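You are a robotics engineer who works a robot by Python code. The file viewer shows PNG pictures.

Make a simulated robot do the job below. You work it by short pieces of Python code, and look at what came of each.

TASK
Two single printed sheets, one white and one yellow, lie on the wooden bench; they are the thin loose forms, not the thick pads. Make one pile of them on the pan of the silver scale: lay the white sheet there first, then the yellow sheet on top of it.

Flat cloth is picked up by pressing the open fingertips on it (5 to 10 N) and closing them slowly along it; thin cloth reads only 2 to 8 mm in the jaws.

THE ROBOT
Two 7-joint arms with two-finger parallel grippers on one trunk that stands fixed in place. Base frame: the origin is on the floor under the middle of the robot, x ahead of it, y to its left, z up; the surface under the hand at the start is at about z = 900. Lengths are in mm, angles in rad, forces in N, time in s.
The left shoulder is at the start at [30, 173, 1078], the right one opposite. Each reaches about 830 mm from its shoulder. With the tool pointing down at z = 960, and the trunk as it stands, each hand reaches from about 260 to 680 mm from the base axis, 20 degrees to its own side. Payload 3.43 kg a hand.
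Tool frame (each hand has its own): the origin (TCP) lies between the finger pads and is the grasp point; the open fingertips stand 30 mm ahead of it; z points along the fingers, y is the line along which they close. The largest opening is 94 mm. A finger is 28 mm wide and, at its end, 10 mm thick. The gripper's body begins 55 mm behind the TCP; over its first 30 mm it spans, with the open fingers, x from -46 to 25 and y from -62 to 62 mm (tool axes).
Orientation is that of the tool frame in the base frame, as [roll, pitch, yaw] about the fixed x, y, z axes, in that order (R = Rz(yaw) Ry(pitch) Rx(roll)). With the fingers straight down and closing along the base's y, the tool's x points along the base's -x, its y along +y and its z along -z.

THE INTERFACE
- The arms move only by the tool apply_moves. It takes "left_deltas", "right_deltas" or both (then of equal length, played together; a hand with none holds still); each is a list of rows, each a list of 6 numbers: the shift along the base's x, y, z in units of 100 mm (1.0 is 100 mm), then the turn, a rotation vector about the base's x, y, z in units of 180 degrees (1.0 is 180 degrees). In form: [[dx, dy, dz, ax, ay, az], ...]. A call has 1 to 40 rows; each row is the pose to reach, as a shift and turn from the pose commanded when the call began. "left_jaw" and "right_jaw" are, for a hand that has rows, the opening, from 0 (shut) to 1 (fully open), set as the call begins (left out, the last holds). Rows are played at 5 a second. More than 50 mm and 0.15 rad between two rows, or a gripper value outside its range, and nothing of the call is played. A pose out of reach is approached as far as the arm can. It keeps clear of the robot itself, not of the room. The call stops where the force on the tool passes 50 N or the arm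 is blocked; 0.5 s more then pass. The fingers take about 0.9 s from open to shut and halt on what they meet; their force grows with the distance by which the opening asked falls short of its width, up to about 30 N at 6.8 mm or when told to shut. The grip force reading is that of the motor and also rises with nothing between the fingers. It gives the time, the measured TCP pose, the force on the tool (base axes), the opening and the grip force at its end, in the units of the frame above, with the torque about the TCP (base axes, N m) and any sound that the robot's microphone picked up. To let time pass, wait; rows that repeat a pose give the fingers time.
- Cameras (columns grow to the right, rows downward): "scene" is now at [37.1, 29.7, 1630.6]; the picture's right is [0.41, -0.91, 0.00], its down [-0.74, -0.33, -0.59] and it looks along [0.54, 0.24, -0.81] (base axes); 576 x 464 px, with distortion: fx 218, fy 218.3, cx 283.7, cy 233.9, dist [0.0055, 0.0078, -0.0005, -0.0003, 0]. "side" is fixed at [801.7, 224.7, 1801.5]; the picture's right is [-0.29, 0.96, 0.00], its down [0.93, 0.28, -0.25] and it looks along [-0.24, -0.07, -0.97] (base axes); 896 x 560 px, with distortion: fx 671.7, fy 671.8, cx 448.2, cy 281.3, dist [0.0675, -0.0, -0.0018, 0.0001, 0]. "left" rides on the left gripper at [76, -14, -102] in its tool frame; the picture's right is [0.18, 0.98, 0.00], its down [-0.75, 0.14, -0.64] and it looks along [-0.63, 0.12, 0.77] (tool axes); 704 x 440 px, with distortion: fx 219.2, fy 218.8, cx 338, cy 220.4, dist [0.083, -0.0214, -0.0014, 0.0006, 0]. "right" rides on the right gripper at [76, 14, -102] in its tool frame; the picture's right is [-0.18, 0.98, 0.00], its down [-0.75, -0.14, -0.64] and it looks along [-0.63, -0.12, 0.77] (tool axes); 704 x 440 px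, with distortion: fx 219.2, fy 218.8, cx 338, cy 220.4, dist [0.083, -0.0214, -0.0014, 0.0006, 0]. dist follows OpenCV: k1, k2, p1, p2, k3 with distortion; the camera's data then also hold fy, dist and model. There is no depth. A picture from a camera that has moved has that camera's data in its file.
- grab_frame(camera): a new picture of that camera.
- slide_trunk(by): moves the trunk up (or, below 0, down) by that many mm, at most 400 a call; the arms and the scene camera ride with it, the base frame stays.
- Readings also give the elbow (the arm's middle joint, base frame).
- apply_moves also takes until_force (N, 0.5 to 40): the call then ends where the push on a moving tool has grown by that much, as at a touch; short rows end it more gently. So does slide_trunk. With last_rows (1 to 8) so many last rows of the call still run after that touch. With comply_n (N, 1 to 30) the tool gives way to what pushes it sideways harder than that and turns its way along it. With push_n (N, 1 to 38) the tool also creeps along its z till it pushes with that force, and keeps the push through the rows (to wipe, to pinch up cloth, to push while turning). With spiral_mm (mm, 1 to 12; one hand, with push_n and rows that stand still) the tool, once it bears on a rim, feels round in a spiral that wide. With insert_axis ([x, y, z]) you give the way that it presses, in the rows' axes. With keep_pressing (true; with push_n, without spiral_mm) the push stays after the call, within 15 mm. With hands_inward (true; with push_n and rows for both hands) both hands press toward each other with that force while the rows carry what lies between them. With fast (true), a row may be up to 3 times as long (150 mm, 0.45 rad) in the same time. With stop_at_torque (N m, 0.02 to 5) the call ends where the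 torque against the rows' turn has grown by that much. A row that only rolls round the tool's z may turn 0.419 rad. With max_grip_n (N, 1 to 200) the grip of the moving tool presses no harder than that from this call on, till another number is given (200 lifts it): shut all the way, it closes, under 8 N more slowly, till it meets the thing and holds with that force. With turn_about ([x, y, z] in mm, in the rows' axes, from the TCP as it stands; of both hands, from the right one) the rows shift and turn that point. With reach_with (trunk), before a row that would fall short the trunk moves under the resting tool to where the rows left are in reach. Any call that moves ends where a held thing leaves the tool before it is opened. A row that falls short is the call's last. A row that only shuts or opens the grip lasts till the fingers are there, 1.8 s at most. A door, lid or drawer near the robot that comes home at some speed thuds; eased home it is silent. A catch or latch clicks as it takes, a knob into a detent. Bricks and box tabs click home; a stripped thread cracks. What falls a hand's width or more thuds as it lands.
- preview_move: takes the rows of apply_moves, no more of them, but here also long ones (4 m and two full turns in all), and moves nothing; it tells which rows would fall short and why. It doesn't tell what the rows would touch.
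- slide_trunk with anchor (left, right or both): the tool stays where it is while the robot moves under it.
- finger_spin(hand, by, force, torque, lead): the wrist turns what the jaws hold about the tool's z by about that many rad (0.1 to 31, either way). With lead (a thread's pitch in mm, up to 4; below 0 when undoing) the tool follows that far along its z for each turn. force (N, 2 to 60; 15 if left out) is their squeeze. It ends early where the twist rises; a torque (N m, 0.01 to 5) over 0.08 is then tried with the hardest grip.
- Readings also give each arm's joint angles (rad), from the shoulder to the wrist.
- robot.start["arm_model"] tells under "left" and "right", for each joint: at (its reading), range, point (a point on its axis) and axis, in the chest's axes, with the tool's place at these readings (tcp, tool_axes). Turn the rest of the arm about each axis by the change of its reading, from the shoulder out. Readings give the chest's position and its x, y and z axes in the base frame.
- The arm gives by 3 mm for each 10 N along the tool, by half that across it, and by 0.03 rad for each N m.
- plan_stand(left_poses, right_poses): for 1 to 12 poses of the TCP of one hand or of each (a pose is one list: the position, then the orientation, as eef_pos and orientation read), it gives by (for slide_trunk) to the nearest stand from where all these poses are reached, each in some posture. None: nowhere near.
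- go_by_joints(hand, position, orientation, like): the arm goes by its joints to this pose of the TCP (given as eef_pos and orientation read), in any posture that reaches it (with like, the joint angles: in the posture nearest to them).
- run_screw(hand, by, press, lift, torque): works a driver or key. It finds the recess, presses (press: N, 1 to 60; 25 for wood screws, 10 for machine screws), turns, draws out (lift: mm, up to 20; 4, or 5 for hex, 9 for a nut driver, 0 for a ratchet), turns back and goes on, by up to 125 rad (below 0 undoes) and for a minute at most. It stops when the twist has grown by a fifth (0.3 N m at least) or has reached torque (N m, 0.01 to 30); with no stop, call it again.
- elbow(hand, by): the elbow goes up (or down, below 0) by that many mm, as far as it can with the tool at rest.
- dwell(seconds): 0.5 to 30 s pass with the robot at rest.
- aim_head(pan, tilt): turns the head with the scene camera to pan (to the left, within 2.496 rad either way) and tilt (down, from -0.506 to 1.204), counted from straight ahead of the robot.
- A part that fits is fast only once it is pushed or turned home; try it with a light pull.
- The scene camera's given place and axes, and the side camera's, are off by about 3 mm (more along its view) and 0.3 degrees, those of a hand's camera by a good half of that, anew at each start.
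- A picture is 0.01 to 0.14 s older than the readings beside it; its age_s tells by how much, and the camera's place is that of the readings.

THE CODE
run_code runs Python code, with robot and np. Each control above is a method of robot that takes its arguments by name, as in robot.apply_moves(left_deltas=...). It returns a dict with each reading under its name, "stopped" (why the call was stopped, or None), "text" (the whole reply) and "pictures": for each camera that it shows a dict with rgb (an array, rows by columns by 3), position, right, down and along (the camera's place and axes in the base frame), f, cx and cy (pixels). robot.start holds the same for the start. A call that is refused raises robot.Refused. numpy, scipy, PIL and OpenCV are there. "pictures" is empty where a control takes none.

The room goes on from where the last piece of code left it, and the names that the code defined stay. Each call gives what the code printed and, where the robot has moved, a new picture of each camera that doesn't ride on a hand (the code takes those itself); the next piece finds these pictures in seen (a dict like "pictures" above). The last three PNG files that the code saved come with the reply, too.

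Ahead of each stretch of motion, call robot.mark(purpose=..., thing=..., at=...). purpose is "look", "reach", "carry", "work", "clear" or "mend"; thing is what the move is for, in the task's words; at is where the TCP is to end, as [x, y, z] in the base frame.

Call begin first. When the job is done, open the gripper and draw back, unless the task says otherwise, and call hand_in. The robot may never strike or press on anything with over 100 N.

Request:
begin()

```text
The code runs in /workdir/runs/start0.
time: 0.0
left_eef_pos: [391.7, 335.2, 1195.9]
left_orientation: [3.142, -0.001, -3.14]
left_ft_force: [0.4, 0.8, 0.4]
left_moment: [-0.03, -0.01, -0.04]
left_grip_width: 93.8
left_grip_force: 0.1
left_joint angles: [0.112, 0.101, -0.002, 1.454, -0.347, 1.546, -0.113]
left_elbow: [96.5, 288.9, 1374.6]
right_eef_pos: [428.5, -37.9, 1101.0]
right_orientation: [3.141, 0.0, 3.142]
right_ft_force: [0.6, -0.1, -1.0]
right_moment: [-0.01, 0.02, 0.03]
right_grip_width: 93.9
right_grip_force: 0.1
right_joint angles: [-0.529, 0.438, -0.07, 1.625, -0.297, 1.253, 0.581]
right_elbow: [176.8, -189.5, 1366.5]
trunk travel left (down, up): [-195.0, 215.0]
chest position: [0.5, -0.7, 1078.9]
chest axes: [[1.0, 0.0, 0.0], [0.0, 1.0, 0.0], [0.0, 0.0, 1.0]]
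head pan, tilt: [0.417, 0.937]
at 0 s; pictures: scene, side
```

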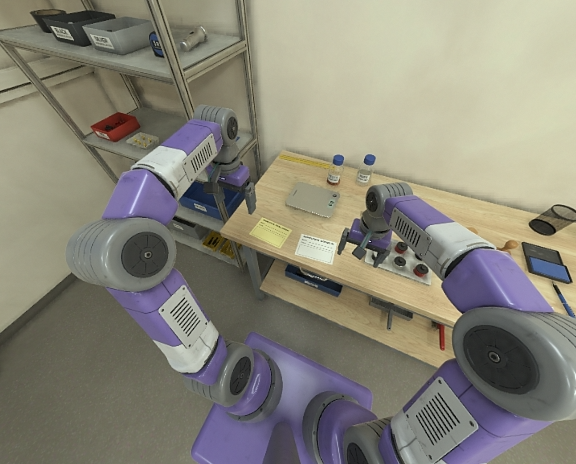

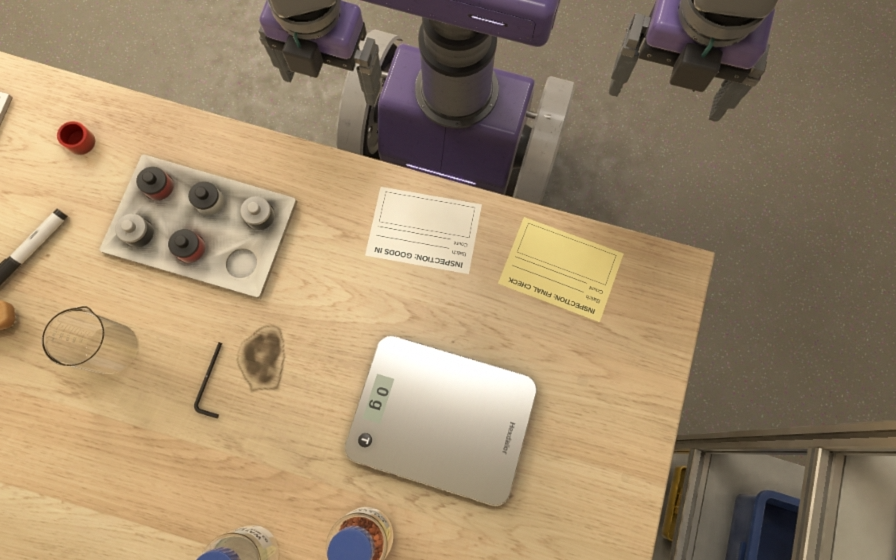

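```python
import numpy as np, cv2, json
from PIL import Image
s=robot.start
for k,v in s.items():
    if k not in('pictures','text'): print(k,v)
for k,v in s['pictures'].items():
    print(k,{a:b for a,b in v.items() if a!='rgb'})
for c in ['left','right']:
    r=robot.grab_frame(camera=c)
    p=r['pictures'][c]
    print(c,{a:b for a,b in p.items() if a!='rgb'})
    Image.fromarray(p['rgb']).resize((1408,880),Image.LANCZOS).save(c+'.png')
im=Image.fromarray(s['pictures']['side']['rgb']).crop((320,140,740,540)).resize((1260,1200),Image.LANCZOS);im.save('side.png')
```

```text
stopped None
time 0.0
left_eef_pos [391.7, 335.2, 1195.9]
left_orientation [3.142, -0.001, -3.14]
left_ft_force [0.4, 0.8, 0.4]
left_moment [-0.03, -0.01, -0.04]
left_grip_width 93.8
left_grip_force 0.1
left_joint angles [0.112, 0.101, -0.002, 1.454, -0.347, 1.546, -0.113]
left_elbow [96.5, 288.9, 1374.6]
right_eef_pos [428.5, -37.9, 1101.0]
right_orientation [3.141, 0.0, 3.142]
right_ft_force [0.6, -0.1, -1.0]
right_moment [-0.01, 0.02, 0.03]
right_grip_width 93.9
right_grip_force 0.1
right_joint angles [-0.529, 0.438, -0.07, 1.625, -0.297, 1.253, 0.581]
right_elbow [176.8, -189.5, 1366.5]
trunk travel left (down, up) [-195.0, 215.0]
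chest position [0.5, -0.7, 1078.9]
chest axes [[1.0, 0.0, 0.0], [0.0, 1.0, 0.0], [0.0, 0.0, 1.0]]
head pan, tilt [0.417, 0.937]
arm_model {'left': {'at': [0.11257, 0.10071, -0.00175, 1.45368, -0.34767, 1.54723, -0.1131], 'range': [[-2.25147, 2.25147], [-1.46608, 2.05949], [-2.56563, 2.56563], [0.03491, 2.56563], [-2.86234, 2.86234], [-2.00713, 2.00713], [-3.00197, 3.00197]], 'point': [[30.0, 119.2, -148.5], [30.0, 173.4, 0.0], [39.7, 207.5, 90.0], [97.3, 289.4, 295.4], [191.3, 312.3, 326.5], [392.3, 335.1, 321.7], [392.3, 335.1, 251.7]], 'axis': [[0.0, 0.3429, 0.9394], [-0.1123, 0.9334, -0.3407], [-0.0999, -0.3518, -0.9308], [-0.114, 0.9333, -0.3405], [-0.9934, -0.1128, 0.0236], [-0.1128, 0.9936, 0.0001], [0.0, -0.0001, 1.0]], 'slides': [False, False, False, False, False, False, False], 'tcp': [392.3, 335.1, 116.7], 'tool_axes': [[-1.0, 0.0, 0.0], [0.0, 1.0, 0.0001], [0.0, 0.0001, -1.0]]}, 'right': {'at': [-0.52901, 0.4386, -0.06964, 1.6256, -0.29723, 1.25297, 0.58189], 'range': [[-2.25147, 2.25147], [-1.46608, 2.05949], [-2.56563, 2.56563], [0.03491, 2.56563], [-2.86234, 2.86234], [-2.00713, 2.00713], [-3.00197, 3.00197]], 'point': [[30.0, -119.2, -148.5], [30.0, -173.4, 0.0], [65.5, -184.0, 89.4], [177.1, -190.3, 288.6], [267.3, -143.4, 291.1], [427.8, -37.7, 227.9], [427.8, -37.7, 157.9]], 'axis': [[0.0, 0.3429, -0.9394], [-0.5047, 0.8109, 0.296], [0.3666, -0.1091, 0.924], [-0.4492, 0.8489, 0.2785], [0.7935, 0.5223, -0.3124], [-0.5497, 0.8353, 0.0003], [-0.0001, 0.0003, -1.0]], 'slides': [False, False, False, False, False, False, False], 'tcp': [427.8, -37.6, 22.9], 'tool_axes': [[-1.0, -0.0001, 0.0001], [-0.0001, 1.0, 0.0003], [-0.0001, 0.0003, -1.0]]}}
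scene {'position': array([  37.1,   29.7, 1630.6]), 'right': array([ 0.4051, -0.9143,  0.    ]), 'down': array([-0.737 , -0.3265, -0.5918]), 'along': array([ 0.5411,  0.2397, -0.8061]), 'f': 218.0, 'cx': 283.7, 'cy': 233.9, 'fy': 218.3, 'dist': array([ 0.0055,  0.0078, -0.0005, -0.0003,  0.    ]), 'model': 'radial', 'age_s': 0.032}
right {'position': array([ 351.1,  -23.3, 1203.7]), 'right': array([ 1.849e-01,  9.827e-01, -2.000e-04]), 'down': array([ 0.7528, -0.1415,  0.6428]), 'along': array([ 0.6317, -0.119 , -0.766 ]), 'f': 219.2, 'cx': 338.0, 'cy': 220.4, 'fy': 218.8, 'dist': array([ 0.083 , -0.0214, -0.0014,  0.0006,  0.    ]), 'model': 'radial', 'age_s': 0.022}
left {'position': array([ 316.6,  319. , 1297.7]), 'right': array([-1.830e-01,  9.831e-01,  7.000e-04]), 'down': array([0.7535, 0.1398, 0.6424]), 'along': array([ 0.6315,  0.1181, -0.7664]), 'f': 219.2, 'cx': 338.0, 'cy': 220.4, 'fy': 218.8, 'dist': array([ 0.083 , -0.0214, -0.0014,  0.0006,  0.    ]), 'model': 'radial', 'age_s': 0.036}
side {'position': array([ 801.7,  224.7, 1801.5]), 'right': array([-0.286 ,  0.9582,  0.    ]), 'down': array([ 0.9282,  0.2771, -0.2482]), 'along': array([-0.2378, -0.071 , -0.9687]), 'f': 671.7, 'cx': 448.2, 'cy': 281.3, 'fy': 671.8, 'dist': array([ 0.0675, -0.    , -0.0018,  0.0001,  0.    ]), 'model': 'radial', 'age_s': 0.042}
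left {'position': array([ 316.6,  319. , 1297.7]), 'right': array([-1.830e-01,  9.831e-01,  7.000e-04]), 'down': array([0.7535, 0.1398, 0.6424]), 'along': array([ 0.6315,  0.1181, -0.7664]), 'f': 219.2, 'cx': 338.0, 'cy': 220.4, 'fy': 218.8, 'dist': array([ 0.083 , -0.0214, -0.0014,  0.0006,  0.    ]), 'model': 'radial', 'age_s': 0.036}
right {'position': array([ 351.1,  -23.3, 1203.7]), 'right': array([ 1.849e-01,  9.827e-01, -2.000e-04]), 'down': array([ 0.7528, -0.1415,  0.6428]), 'along': array([ 0.6317, -0.119 , -0.766 ]), 'f': 219.2, 'cx': 338.0, 'cy': 220.4, 'fy': 218.8, 'dist': array([ 0.083 , -0.0214, -0.0014,  0.0006,  0.    ]), 'model': 'radial', 'age_s': 0.022}
at 0 s; pictures: left.png, right.png, side.png
```

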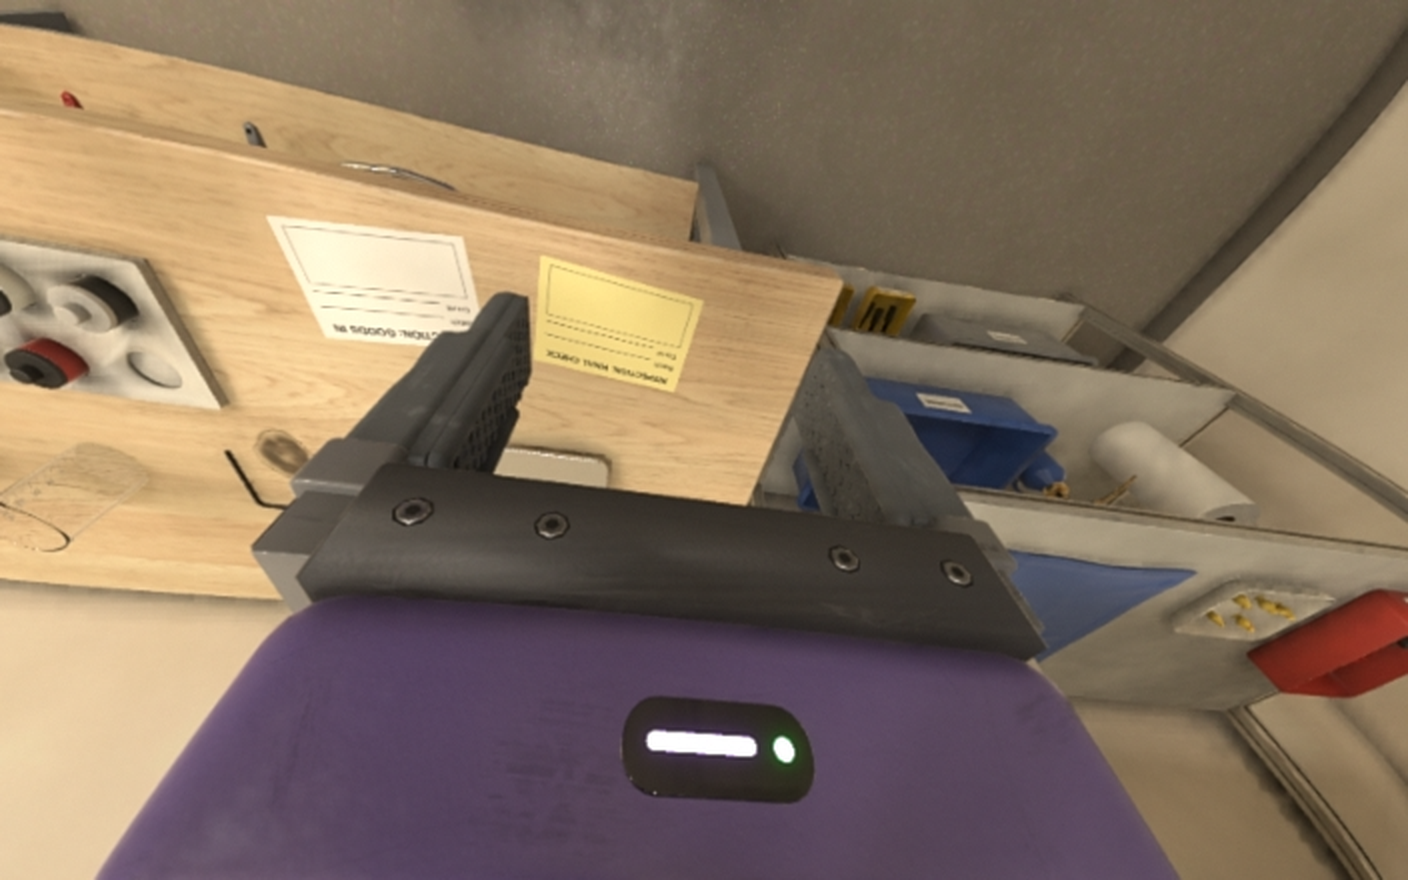

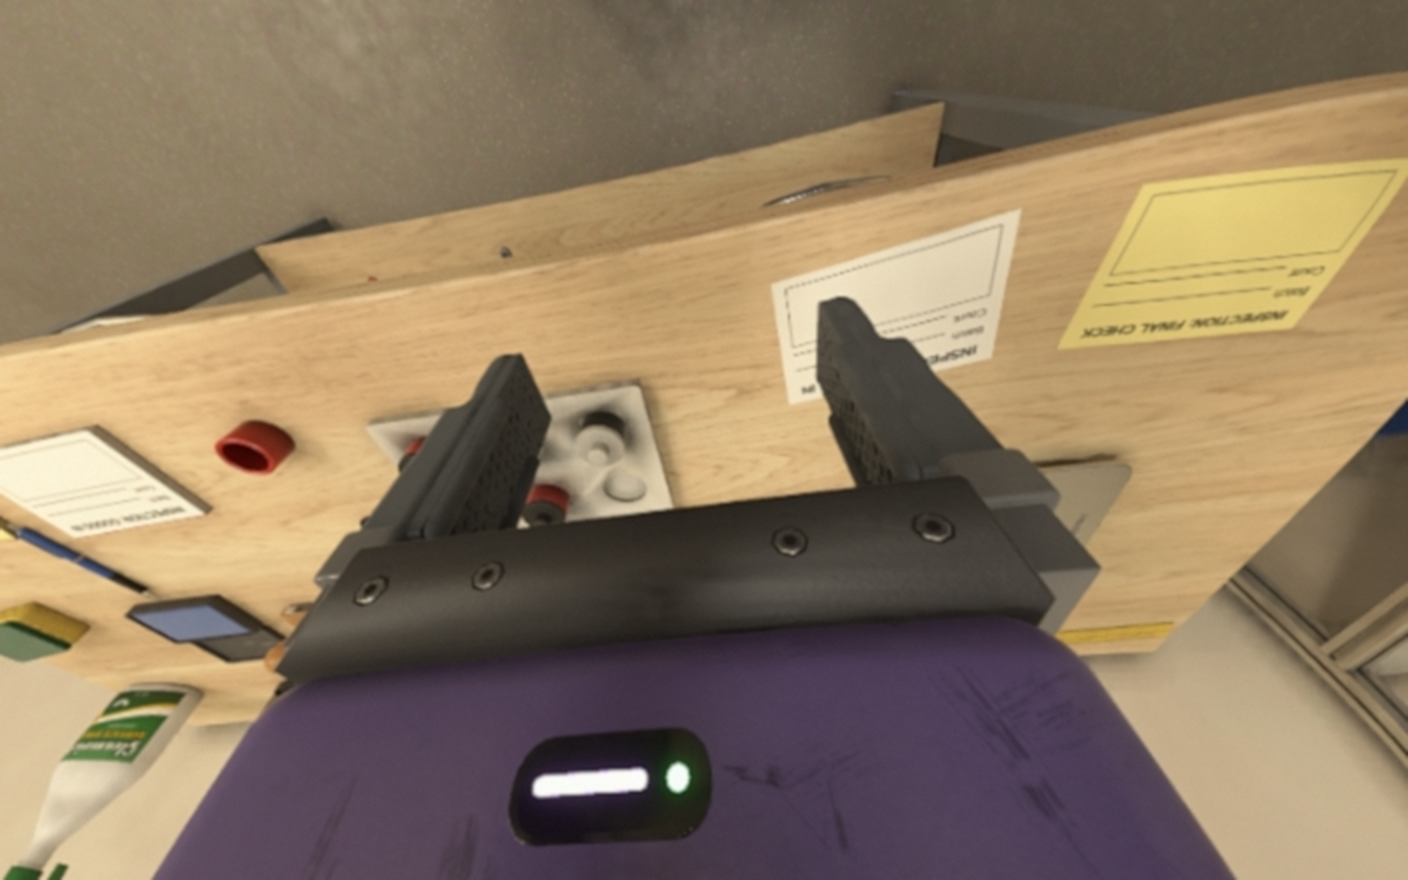

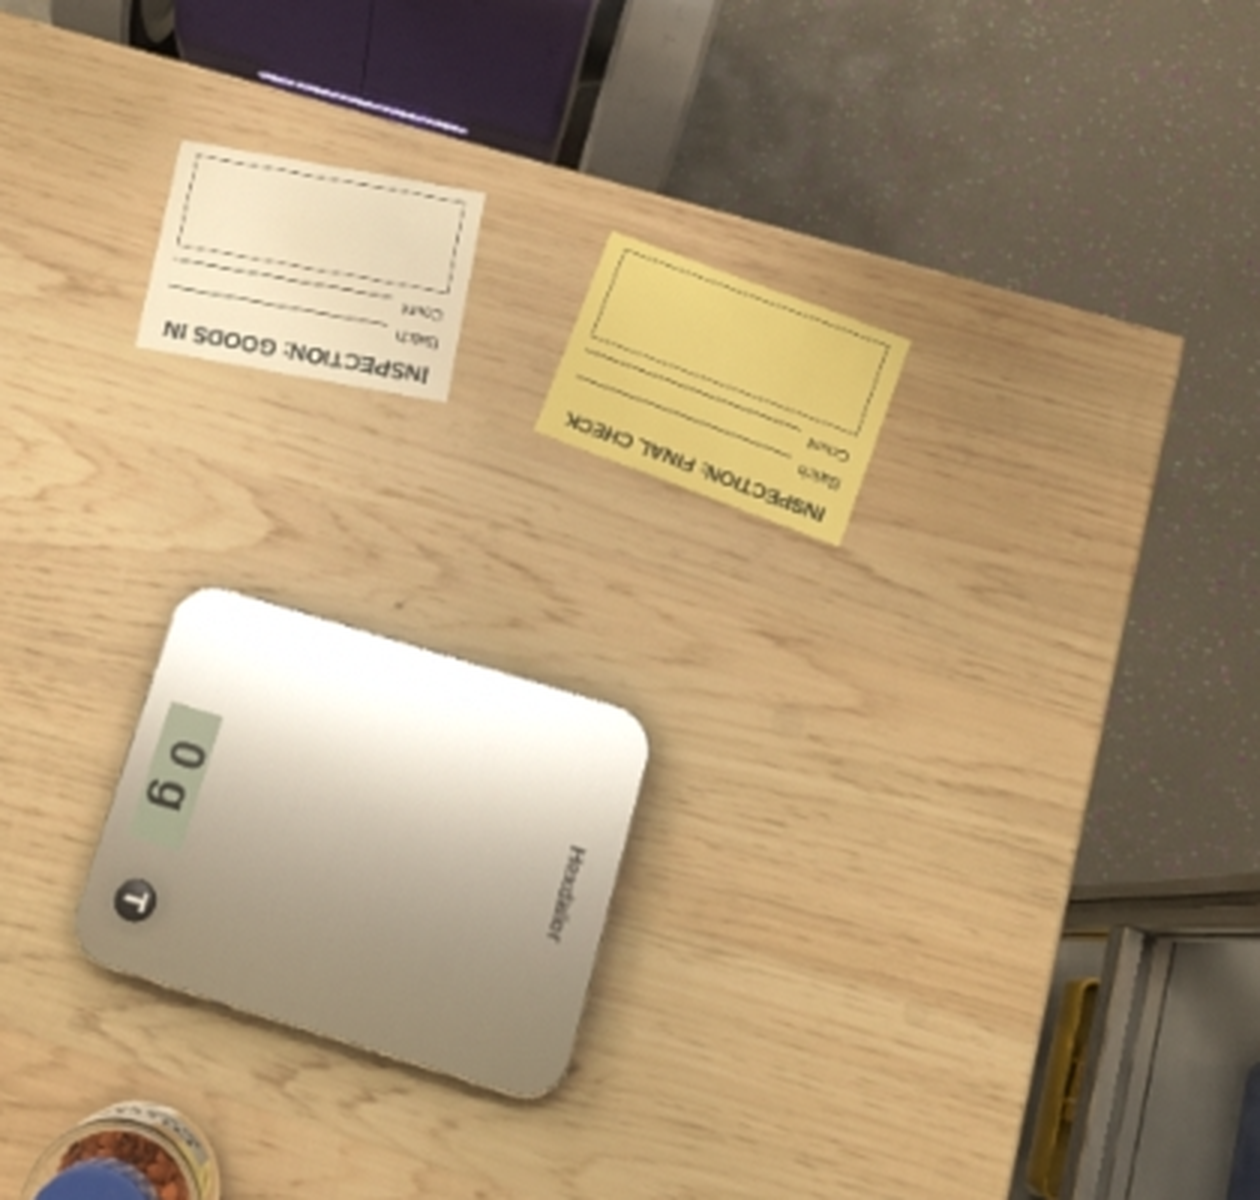

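```python
from scipy.spatial.transform import Rotation as Rot
def K(p): return np.array([[p['f'],0,p['cx']],[0,p['fy'],p['cy']],[0,0,1.]])
def ray(p,uv):
    x=cv2.undistortPointsIter(np.array([[uv]],float),K(p),np.array(p['dist'],float),None,None,(3,100,1e-9))[0,0]
    d=x[0]*np.array(p['right'])+x[1]*np.array(p['down'])+np.array(p['along'])
    return np.array(p['position'],float),d/np.linalg.norm(d)
def onz(p,uv,z):
    o,d=ray(p,uv);return o+d*(z-o[2])/d[2]
def proj(p,P):
    P=np.atleast_2d(np.array(P,float))-p['position']
    C=np.stack([P@p['right'],P@p['down'],P@p['along']],1)
    return cv2.projectPoints(C,np.zeros(3),np.zeros(3),K(p),np.array(p['dist'],float))[0][:,0]
def tri(obs):
    A=np.zeros((3,3));b=np.zeros(3);rs=[ray(*o) for o in obs]
    for o,d in rs:
        M=np.eye(3)-np.outer(d,d);A+=M;b+=M@o
    P=np.linalg.solve(A,b)
    return P,[round(float(np.linalg.norm(np.cross(P-o,d))),1) for o,d in rs]
def grab(c): return robot.grab_frame(camera=c)['pictures'][c]
def crop(p,box,k,name):
    im=Image.fromarray(p['rgb']).crop(box);im.resize((im.width*k,im.height*k),Image.BICUBIC).save(name)
np.set_printoptions(precision=1,suppress=True)
P0={c:grab(c) for c in['scene','side','left','right']}
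def sc(u,v,x0=320,y0=140,k=3): return (x0+(u+.5)/k-.5,y0+(v+.5)/k-.5)
def h(u,v): return sc(u,v,0,0,2)
pts={'w_nr':(sc(183,141),h(267,216),h(772,284)),'w_nl':(sc(486,193),h(462,236),h(1021,209)),'w_fl':(sc(446,402),None,h(991,358)),'w_fr':(sc(136,346),h(327,337),h(790,404)),
'y_nr':(sc(613,232),h(541,256),h(1142,184)),'y_nl':(sc(910,340),h(703,300),None),'y_fl':(sc(839,546),h(675,392),h(1293,328)),'y_fr':(sc(534,431),h(533,359),h(1058,349)),
'corner':(sc(1184,338),h(840,279),None)}
for k,(a,b,c) in pts.items():
    obs=[(P0['side'],a)]+([(P0['left'],b)] if b else [])+([(P0['right'],c)] if c else [])
    print(k,*tri(obs),[onz(*o,900) for o in obs])
for uv in[(0,15),(300,95),(580,172),(900,260),(1184,338)]: print(onz(P0['side'],sc(*uv),900))
crop(P0['scene'],(210,140,400,290),7,'a.png')
```

```text
w_nr [474.   22.1 901.6] [4.0, 2.1, 2.2] [array([474. ,  25.8, 900. ]), array([474.7,  18.4, 900. ]), array([474.9,  20.1, 900. ])]
w_nl [458.5 167.9 901.7] [4.0, 3.0, 2.0] [array([457.8, 171.8, 900. ]), array([458. , 164.4, 900. ]), array([460.3, 167.3, 900. ])]
w_fl [563.5 180.2 900. ] [2.6, 2.6] [array([561.9, 182.3, 900. ]), array([564.9, 178. , 900. ])]
w_fr [577.3  32.6 901.3] [4.0, 2.0, 2.3] [array([577.3,  36.3, 900. ]), array([577.9,  29.4, 900. ]), array([579. ,  30.6, 900. ])]
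y_nr [460.4 230.7 900.8] [4.1, 2.9, 1.6] [array([459.6, 234.7, 900. ]), array([460.9, 227.5, 900. ]), array([460.8, 229.3, 900. ])]
y_nl [472.1 376.7 900.7] [3.6, 3.6] [array([471.8, 380.4, 900. ]), array([472. , 373.1, 900. ])]
y_fl [577.  368.3 901.6] [3.2, 2.9, 1.9] [array([576. , 371.8, 900. ]), array([576.2, 365.9, 900. ]), array([580.3, 370.4, 900. ])]
y_fr [563.9 221.1 902.1] [3.9, 3.4, 1.3] [array([563.6, 225.1, 900. ]), array([563.8, 217.5, 900. ]), array([566.5, 222.1, 900. ])]
corner [434.3 497.  893.3] [5.2, 5.2] [array([435.5, 500.2, 900. ]), array([432.7, 488.6, 900. ])]
[437.6 -78.8 900. ]
[435.4  72.4 900. ]
[434.9 211.8 900. ]
[435.  367.1 900. ]
[435.5 500.2 900. ]
at 0 s; pictures: a.png
```

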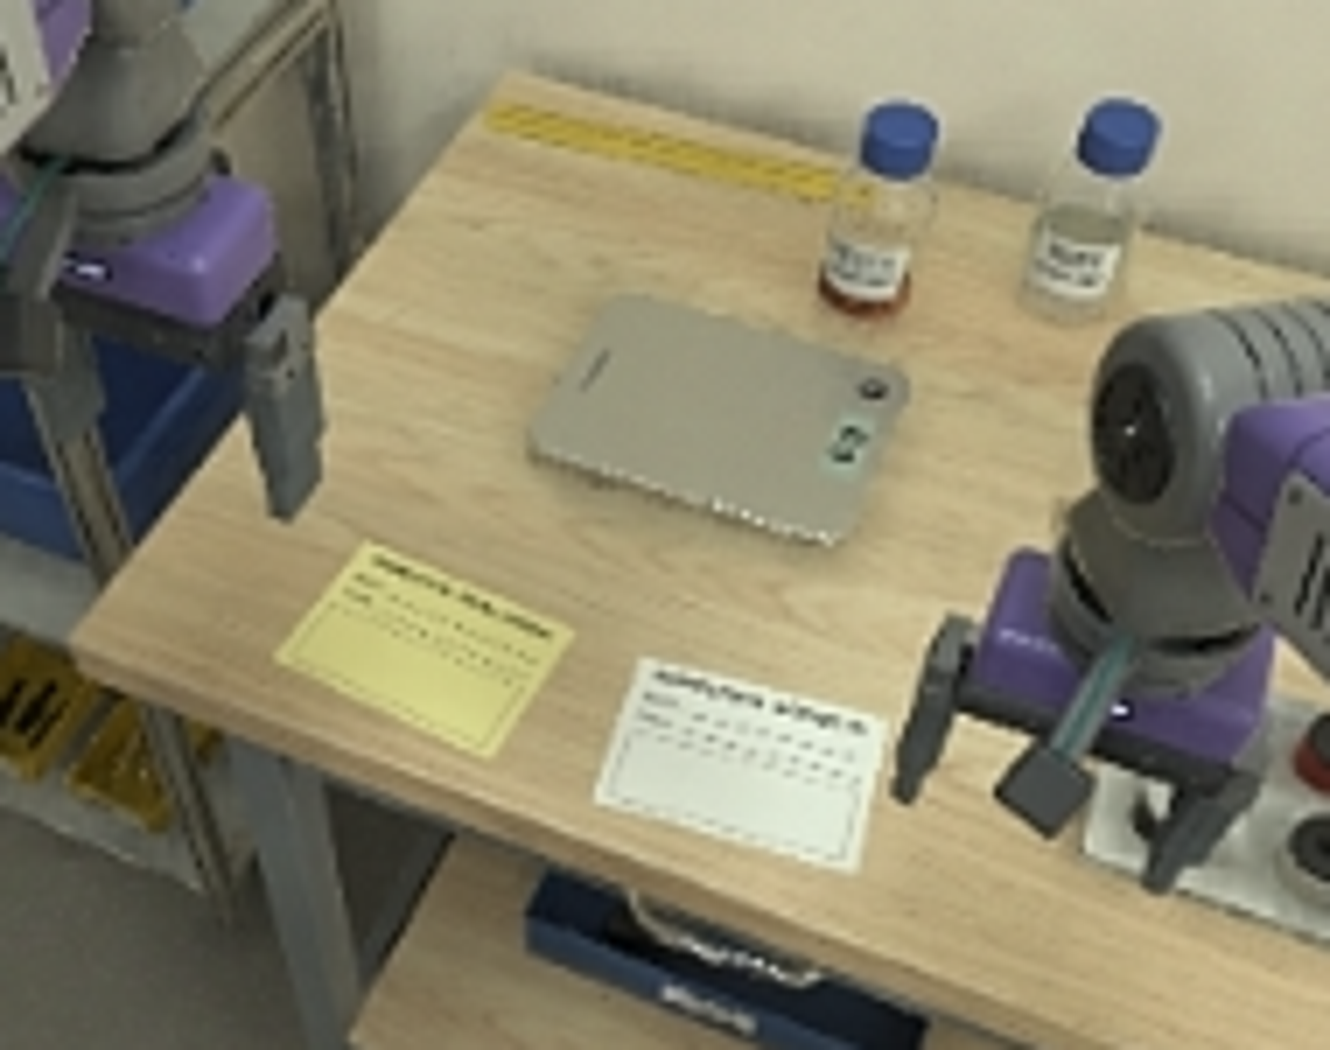

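```python
def s7(u,v): return sc(u,v,210,140,7)
for k,uv in dict(w_nr=(857,871),w_nl=(595,799),w_fl=(641,657),w_fr=(886,722),y_nr=(494,757),y_nl=(275,657),y_fl=(364,540),y_fr=(576,627),corner=(70,640)).items(): 
    print(k,onz(P0['scene'],s7(*uv),900), tri([(P0['scene'],s7(*uv)),(P0['side'],pts[k][0])]))
print('T',tri([(P0['scene'],s7(873,388)),(P0['side'],sc(135,901))]))
print('logo',tri([(P0['scene'],s7(595,370)),(P0['side'],sc(567,893))]))
print('0g',tri([(P0['scene'],s7(847,444)),(P0['side'],sc(177,776))]))
print('cap',tri([(P0['scene'],s7(900,126)),(P0['side'],(351,548))]))
def ortho(p,z,x0,x1,y0,y1,k=2):
    xs=np.arange(x1,x0,-1/k);ys=np.arange(y1,y0,-1/k)
    X,Y=np.meshgrid(xs,ys,indexing='ij')
    uv=proj(p,np.stack([X.ravel(),Y.ravel(),np.full(X.size,z)],1)).astype(np.float32).reshape(*X.shape,2)
    im=cv2.remap(p['rgb'],uv[...,0],uv[...,1],cv2.INTER_CUBIC).copy()
    ov=im.copy()
    for x in range(int(np.ceil(x0/50)*50),x1,50):
        cv2.line(ov,(0,int((x1-x)*k)),(im.shape[1],int((x1-x)*k)),(0,0,255),1);cv2.putText(im,str(x),(2,int((x1-x)*k)-2),0,.45,(0,0,200),1)
    for y in range(int(np.ceil(y0/50)*50),y1,50):
        cv2.line(ov,(int((y1-y)*k),0),(int((y1-y)*k),im.shape[0]),(0,0,255),1);cv2.putText(im,str(y),(int((y1-y)*k)+2,12),0,.45,(0,0,200),1)
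    return cv2.addWeighted(im,.7,ov,.3,0)
Image.fromarray(ortho(P0['side'],918,400,950,-50,520)).save('a.png')
Image.fromarray(ortho(P0['scene'],918,380,950,-50,520)).save('b.png')
crop(P0['left'],(200,60,440,260),5,'c.png')
```

```text
w_nr [472.7  23.2 900. ] (array([473.5,  24.3, 898.1]), [1.1, 1.1])
w_nl [457.2 169.4 900. ] (array([457.6, 170.7, 898.8]), [1.1, 1.1])
w_fl [559.2 181.5 900. ] (array([561.2, 182.1, 897.2]), [0.0, 0.0])
w_fr [573.   35.5 900. ] (array([576.2,  35.5, 895.6]), [0.1, 0.1])
y_nr [459.6 232.3 900. ] (array([459.7, 233.6, 899.5]), [1.1, 1.1])
y_nl [471.  380.5 900. ] (array([471.5, 380.8, 899.2]), [0.2, 0.2])
y_fl [573.8 374.2 900. ] (array([575.1, 373.4, 898.5]), [1.5, 1.5])
y_fr [564.2 225.5 900. ] (array([563.8, 225.2, 900.7]), [0.1, 0.1])
corner [432.3 499.  900. ] (array([434.1, 501.2, 896.6]), [0.0, 0.0])
T (array([815.7, 117.3, 918.5]), [0.4, 0.4])
logo (array([759.8, 293.3, 915.7]), [0.3, 0.3])
0g (array([760.8, 118.1, 916.8]), [0.1, 0.1])
cap (array([ 921.7,  153.6, 1040.8]), [0.3, 0.3])
at 0 s; pictures: a.png, b.png, c.png
```

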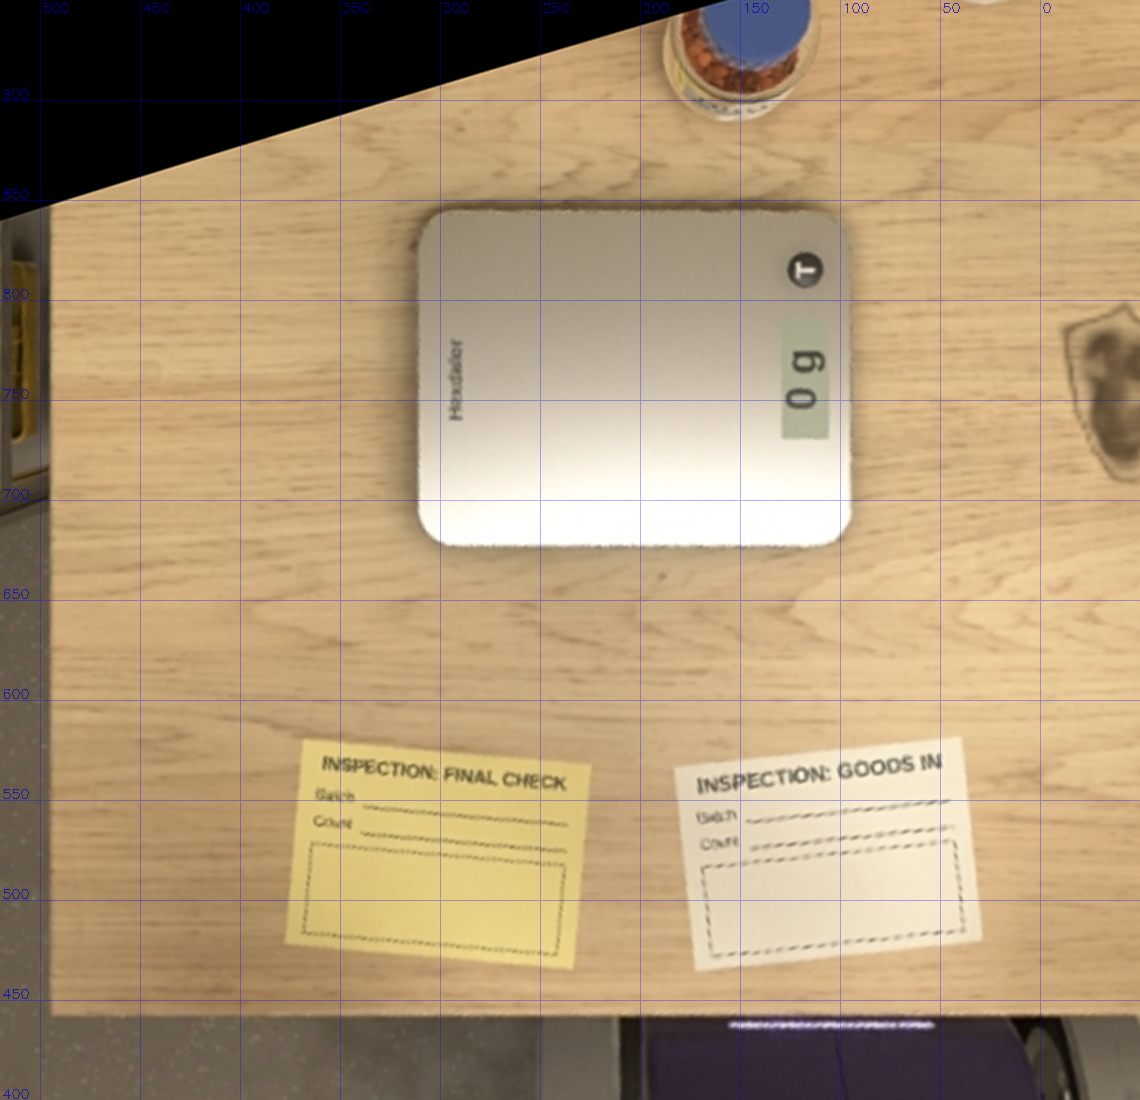

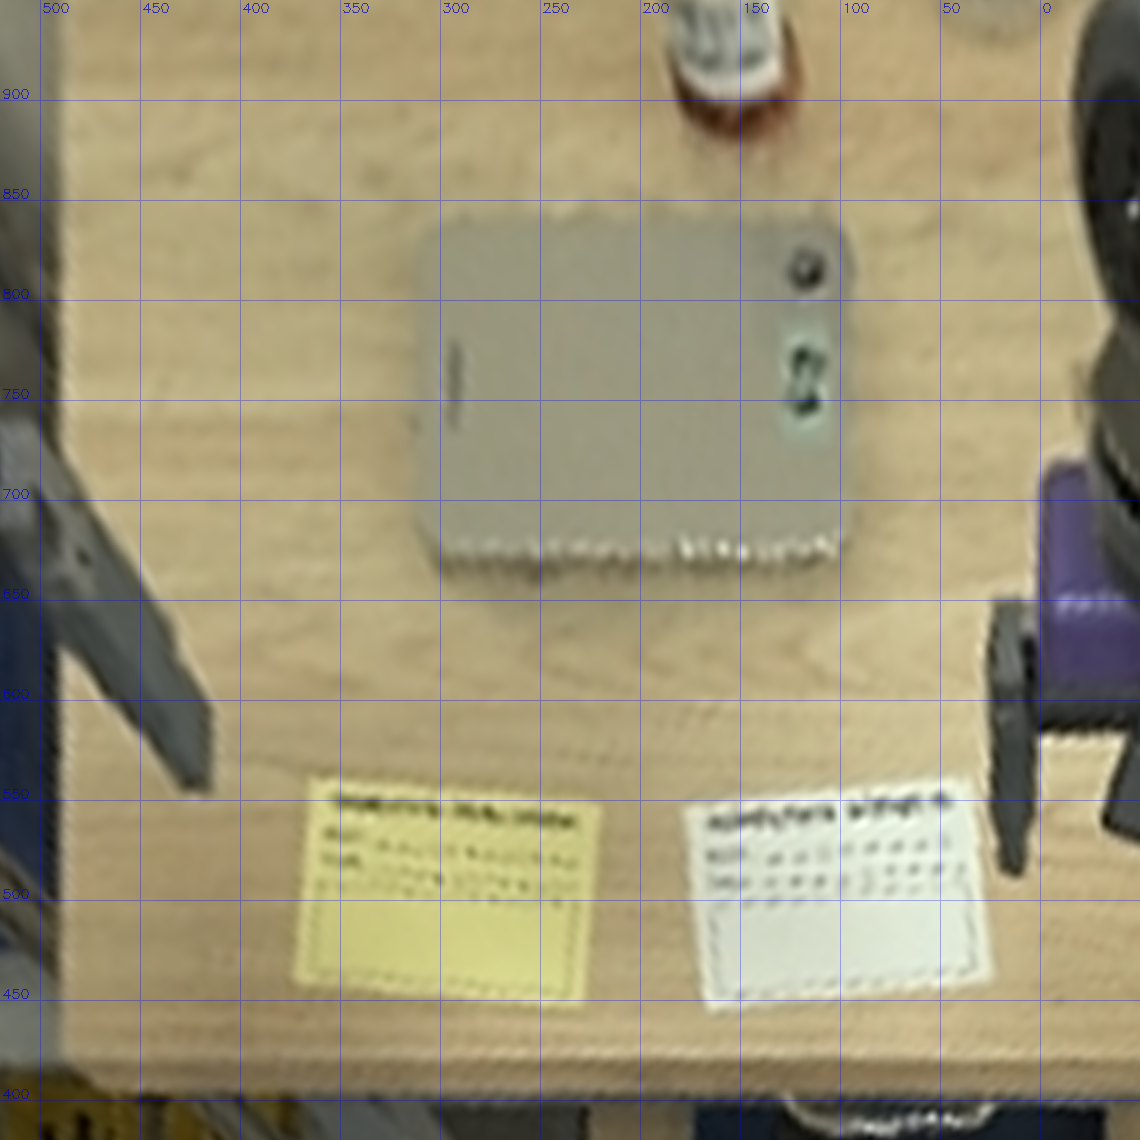

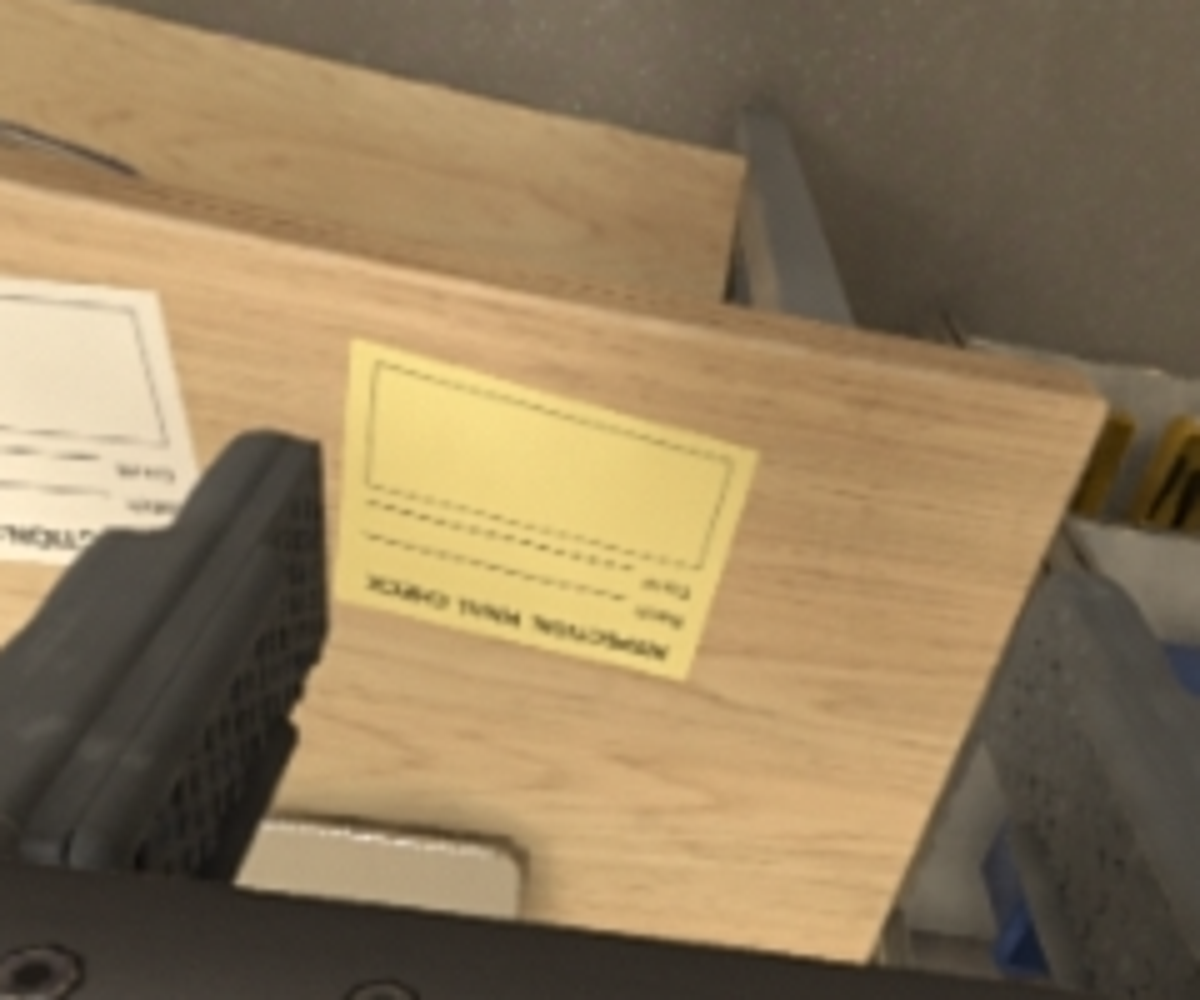

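```python
from scipy.spatial.transform import Slerp
def Rt(th,psi=0,opt=1):
    th,psi=np.radians([th,psi])
    z=np.array([np.cos(th)*np.cos(psi),np.cos(th)*np.sin(psi),-np.sin(th)]);x=opt*np.array([np.sin(psi),-np.cos(psi),0])
    return Rot.from_matrix(np.stack([x,np.cross(z,x),z],1))
def pose(pt,tool_pt,th,psi=0,opt=1):
    R=Rt(th,psi,opt);tp=np.array(tool_pt,float)*[opt,opt,1];return np.array(pt,float)-R.apply(tp),R
cur=(np.array(s['left_eef_pos']),Rot.from_euler('xyz',s['left_orientation']))
def rows(ps,c=None):
    c=c or cur
    return [list(map(float,np.r_[(p-c[0])/100,(R*c[1].inv()).as_rotvec()/np.pi])) for p,R in ps]
for opt in(1,-1):
    seq=[pose([506,99,925],[0,-47,30],50,6,opt),pose([506,99,900],[0,-47,30],47,6,opt),pose([445,99,900],[0,-47,30],47,0,opt),pose([430,99,900],[0,0,30],10,0,opt),pose([430,99,900],[0,0,30],0,0,opt),pose([450,110,990],[0,0,30],10,0,opt),pose([730,215,945],[0,0,30],20,0,opt),pose([700,215,930],[0,0,30],60,0,opt),pose([506,300,925],[0,-47,30],50,-5,opt),pose([445,300,900],[0,-47,30],47,0,opt),pose([430,300,900],[0,0,30],5,0,opt)]
    r=robot.preview_move(left_deltas=rows(seq));print(opt,r['text'])
    print(robot.plan_stand(left_poses=[list(map(float,np.r_[p,R.as_euler('xyz')])) for p,R in seq])['text'])
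crop(P0['scene'],(0,0,400,330),3,'a.png')
crop(P0['right'],(360,20,620,160),5,'b.png')
```

```text
1 left hand would fall short: row 3, 4, 5, 6, 7, 11 (row 3: joint 4 at its end (1 is at the shoulder); short by 9.0 mm and 0.017 rad; another posture of the arm reaches the last pose; with reach_with the robot looks for a place from which the rows are in reach)
by: 100.0
-1 left hand would fall short: row 3, 4, 5, 6, 7, 11 (row 3: joint 4 at its end (1 is at the shoulder); short by 9.0 mm and 0.017 rad; another posture of the arm reaches the last pose; with reach_with the robot looks for a place from which the rows are in reach)
by: 100.0
at 0 s; pictures: scene, side, a.png, b.png
```

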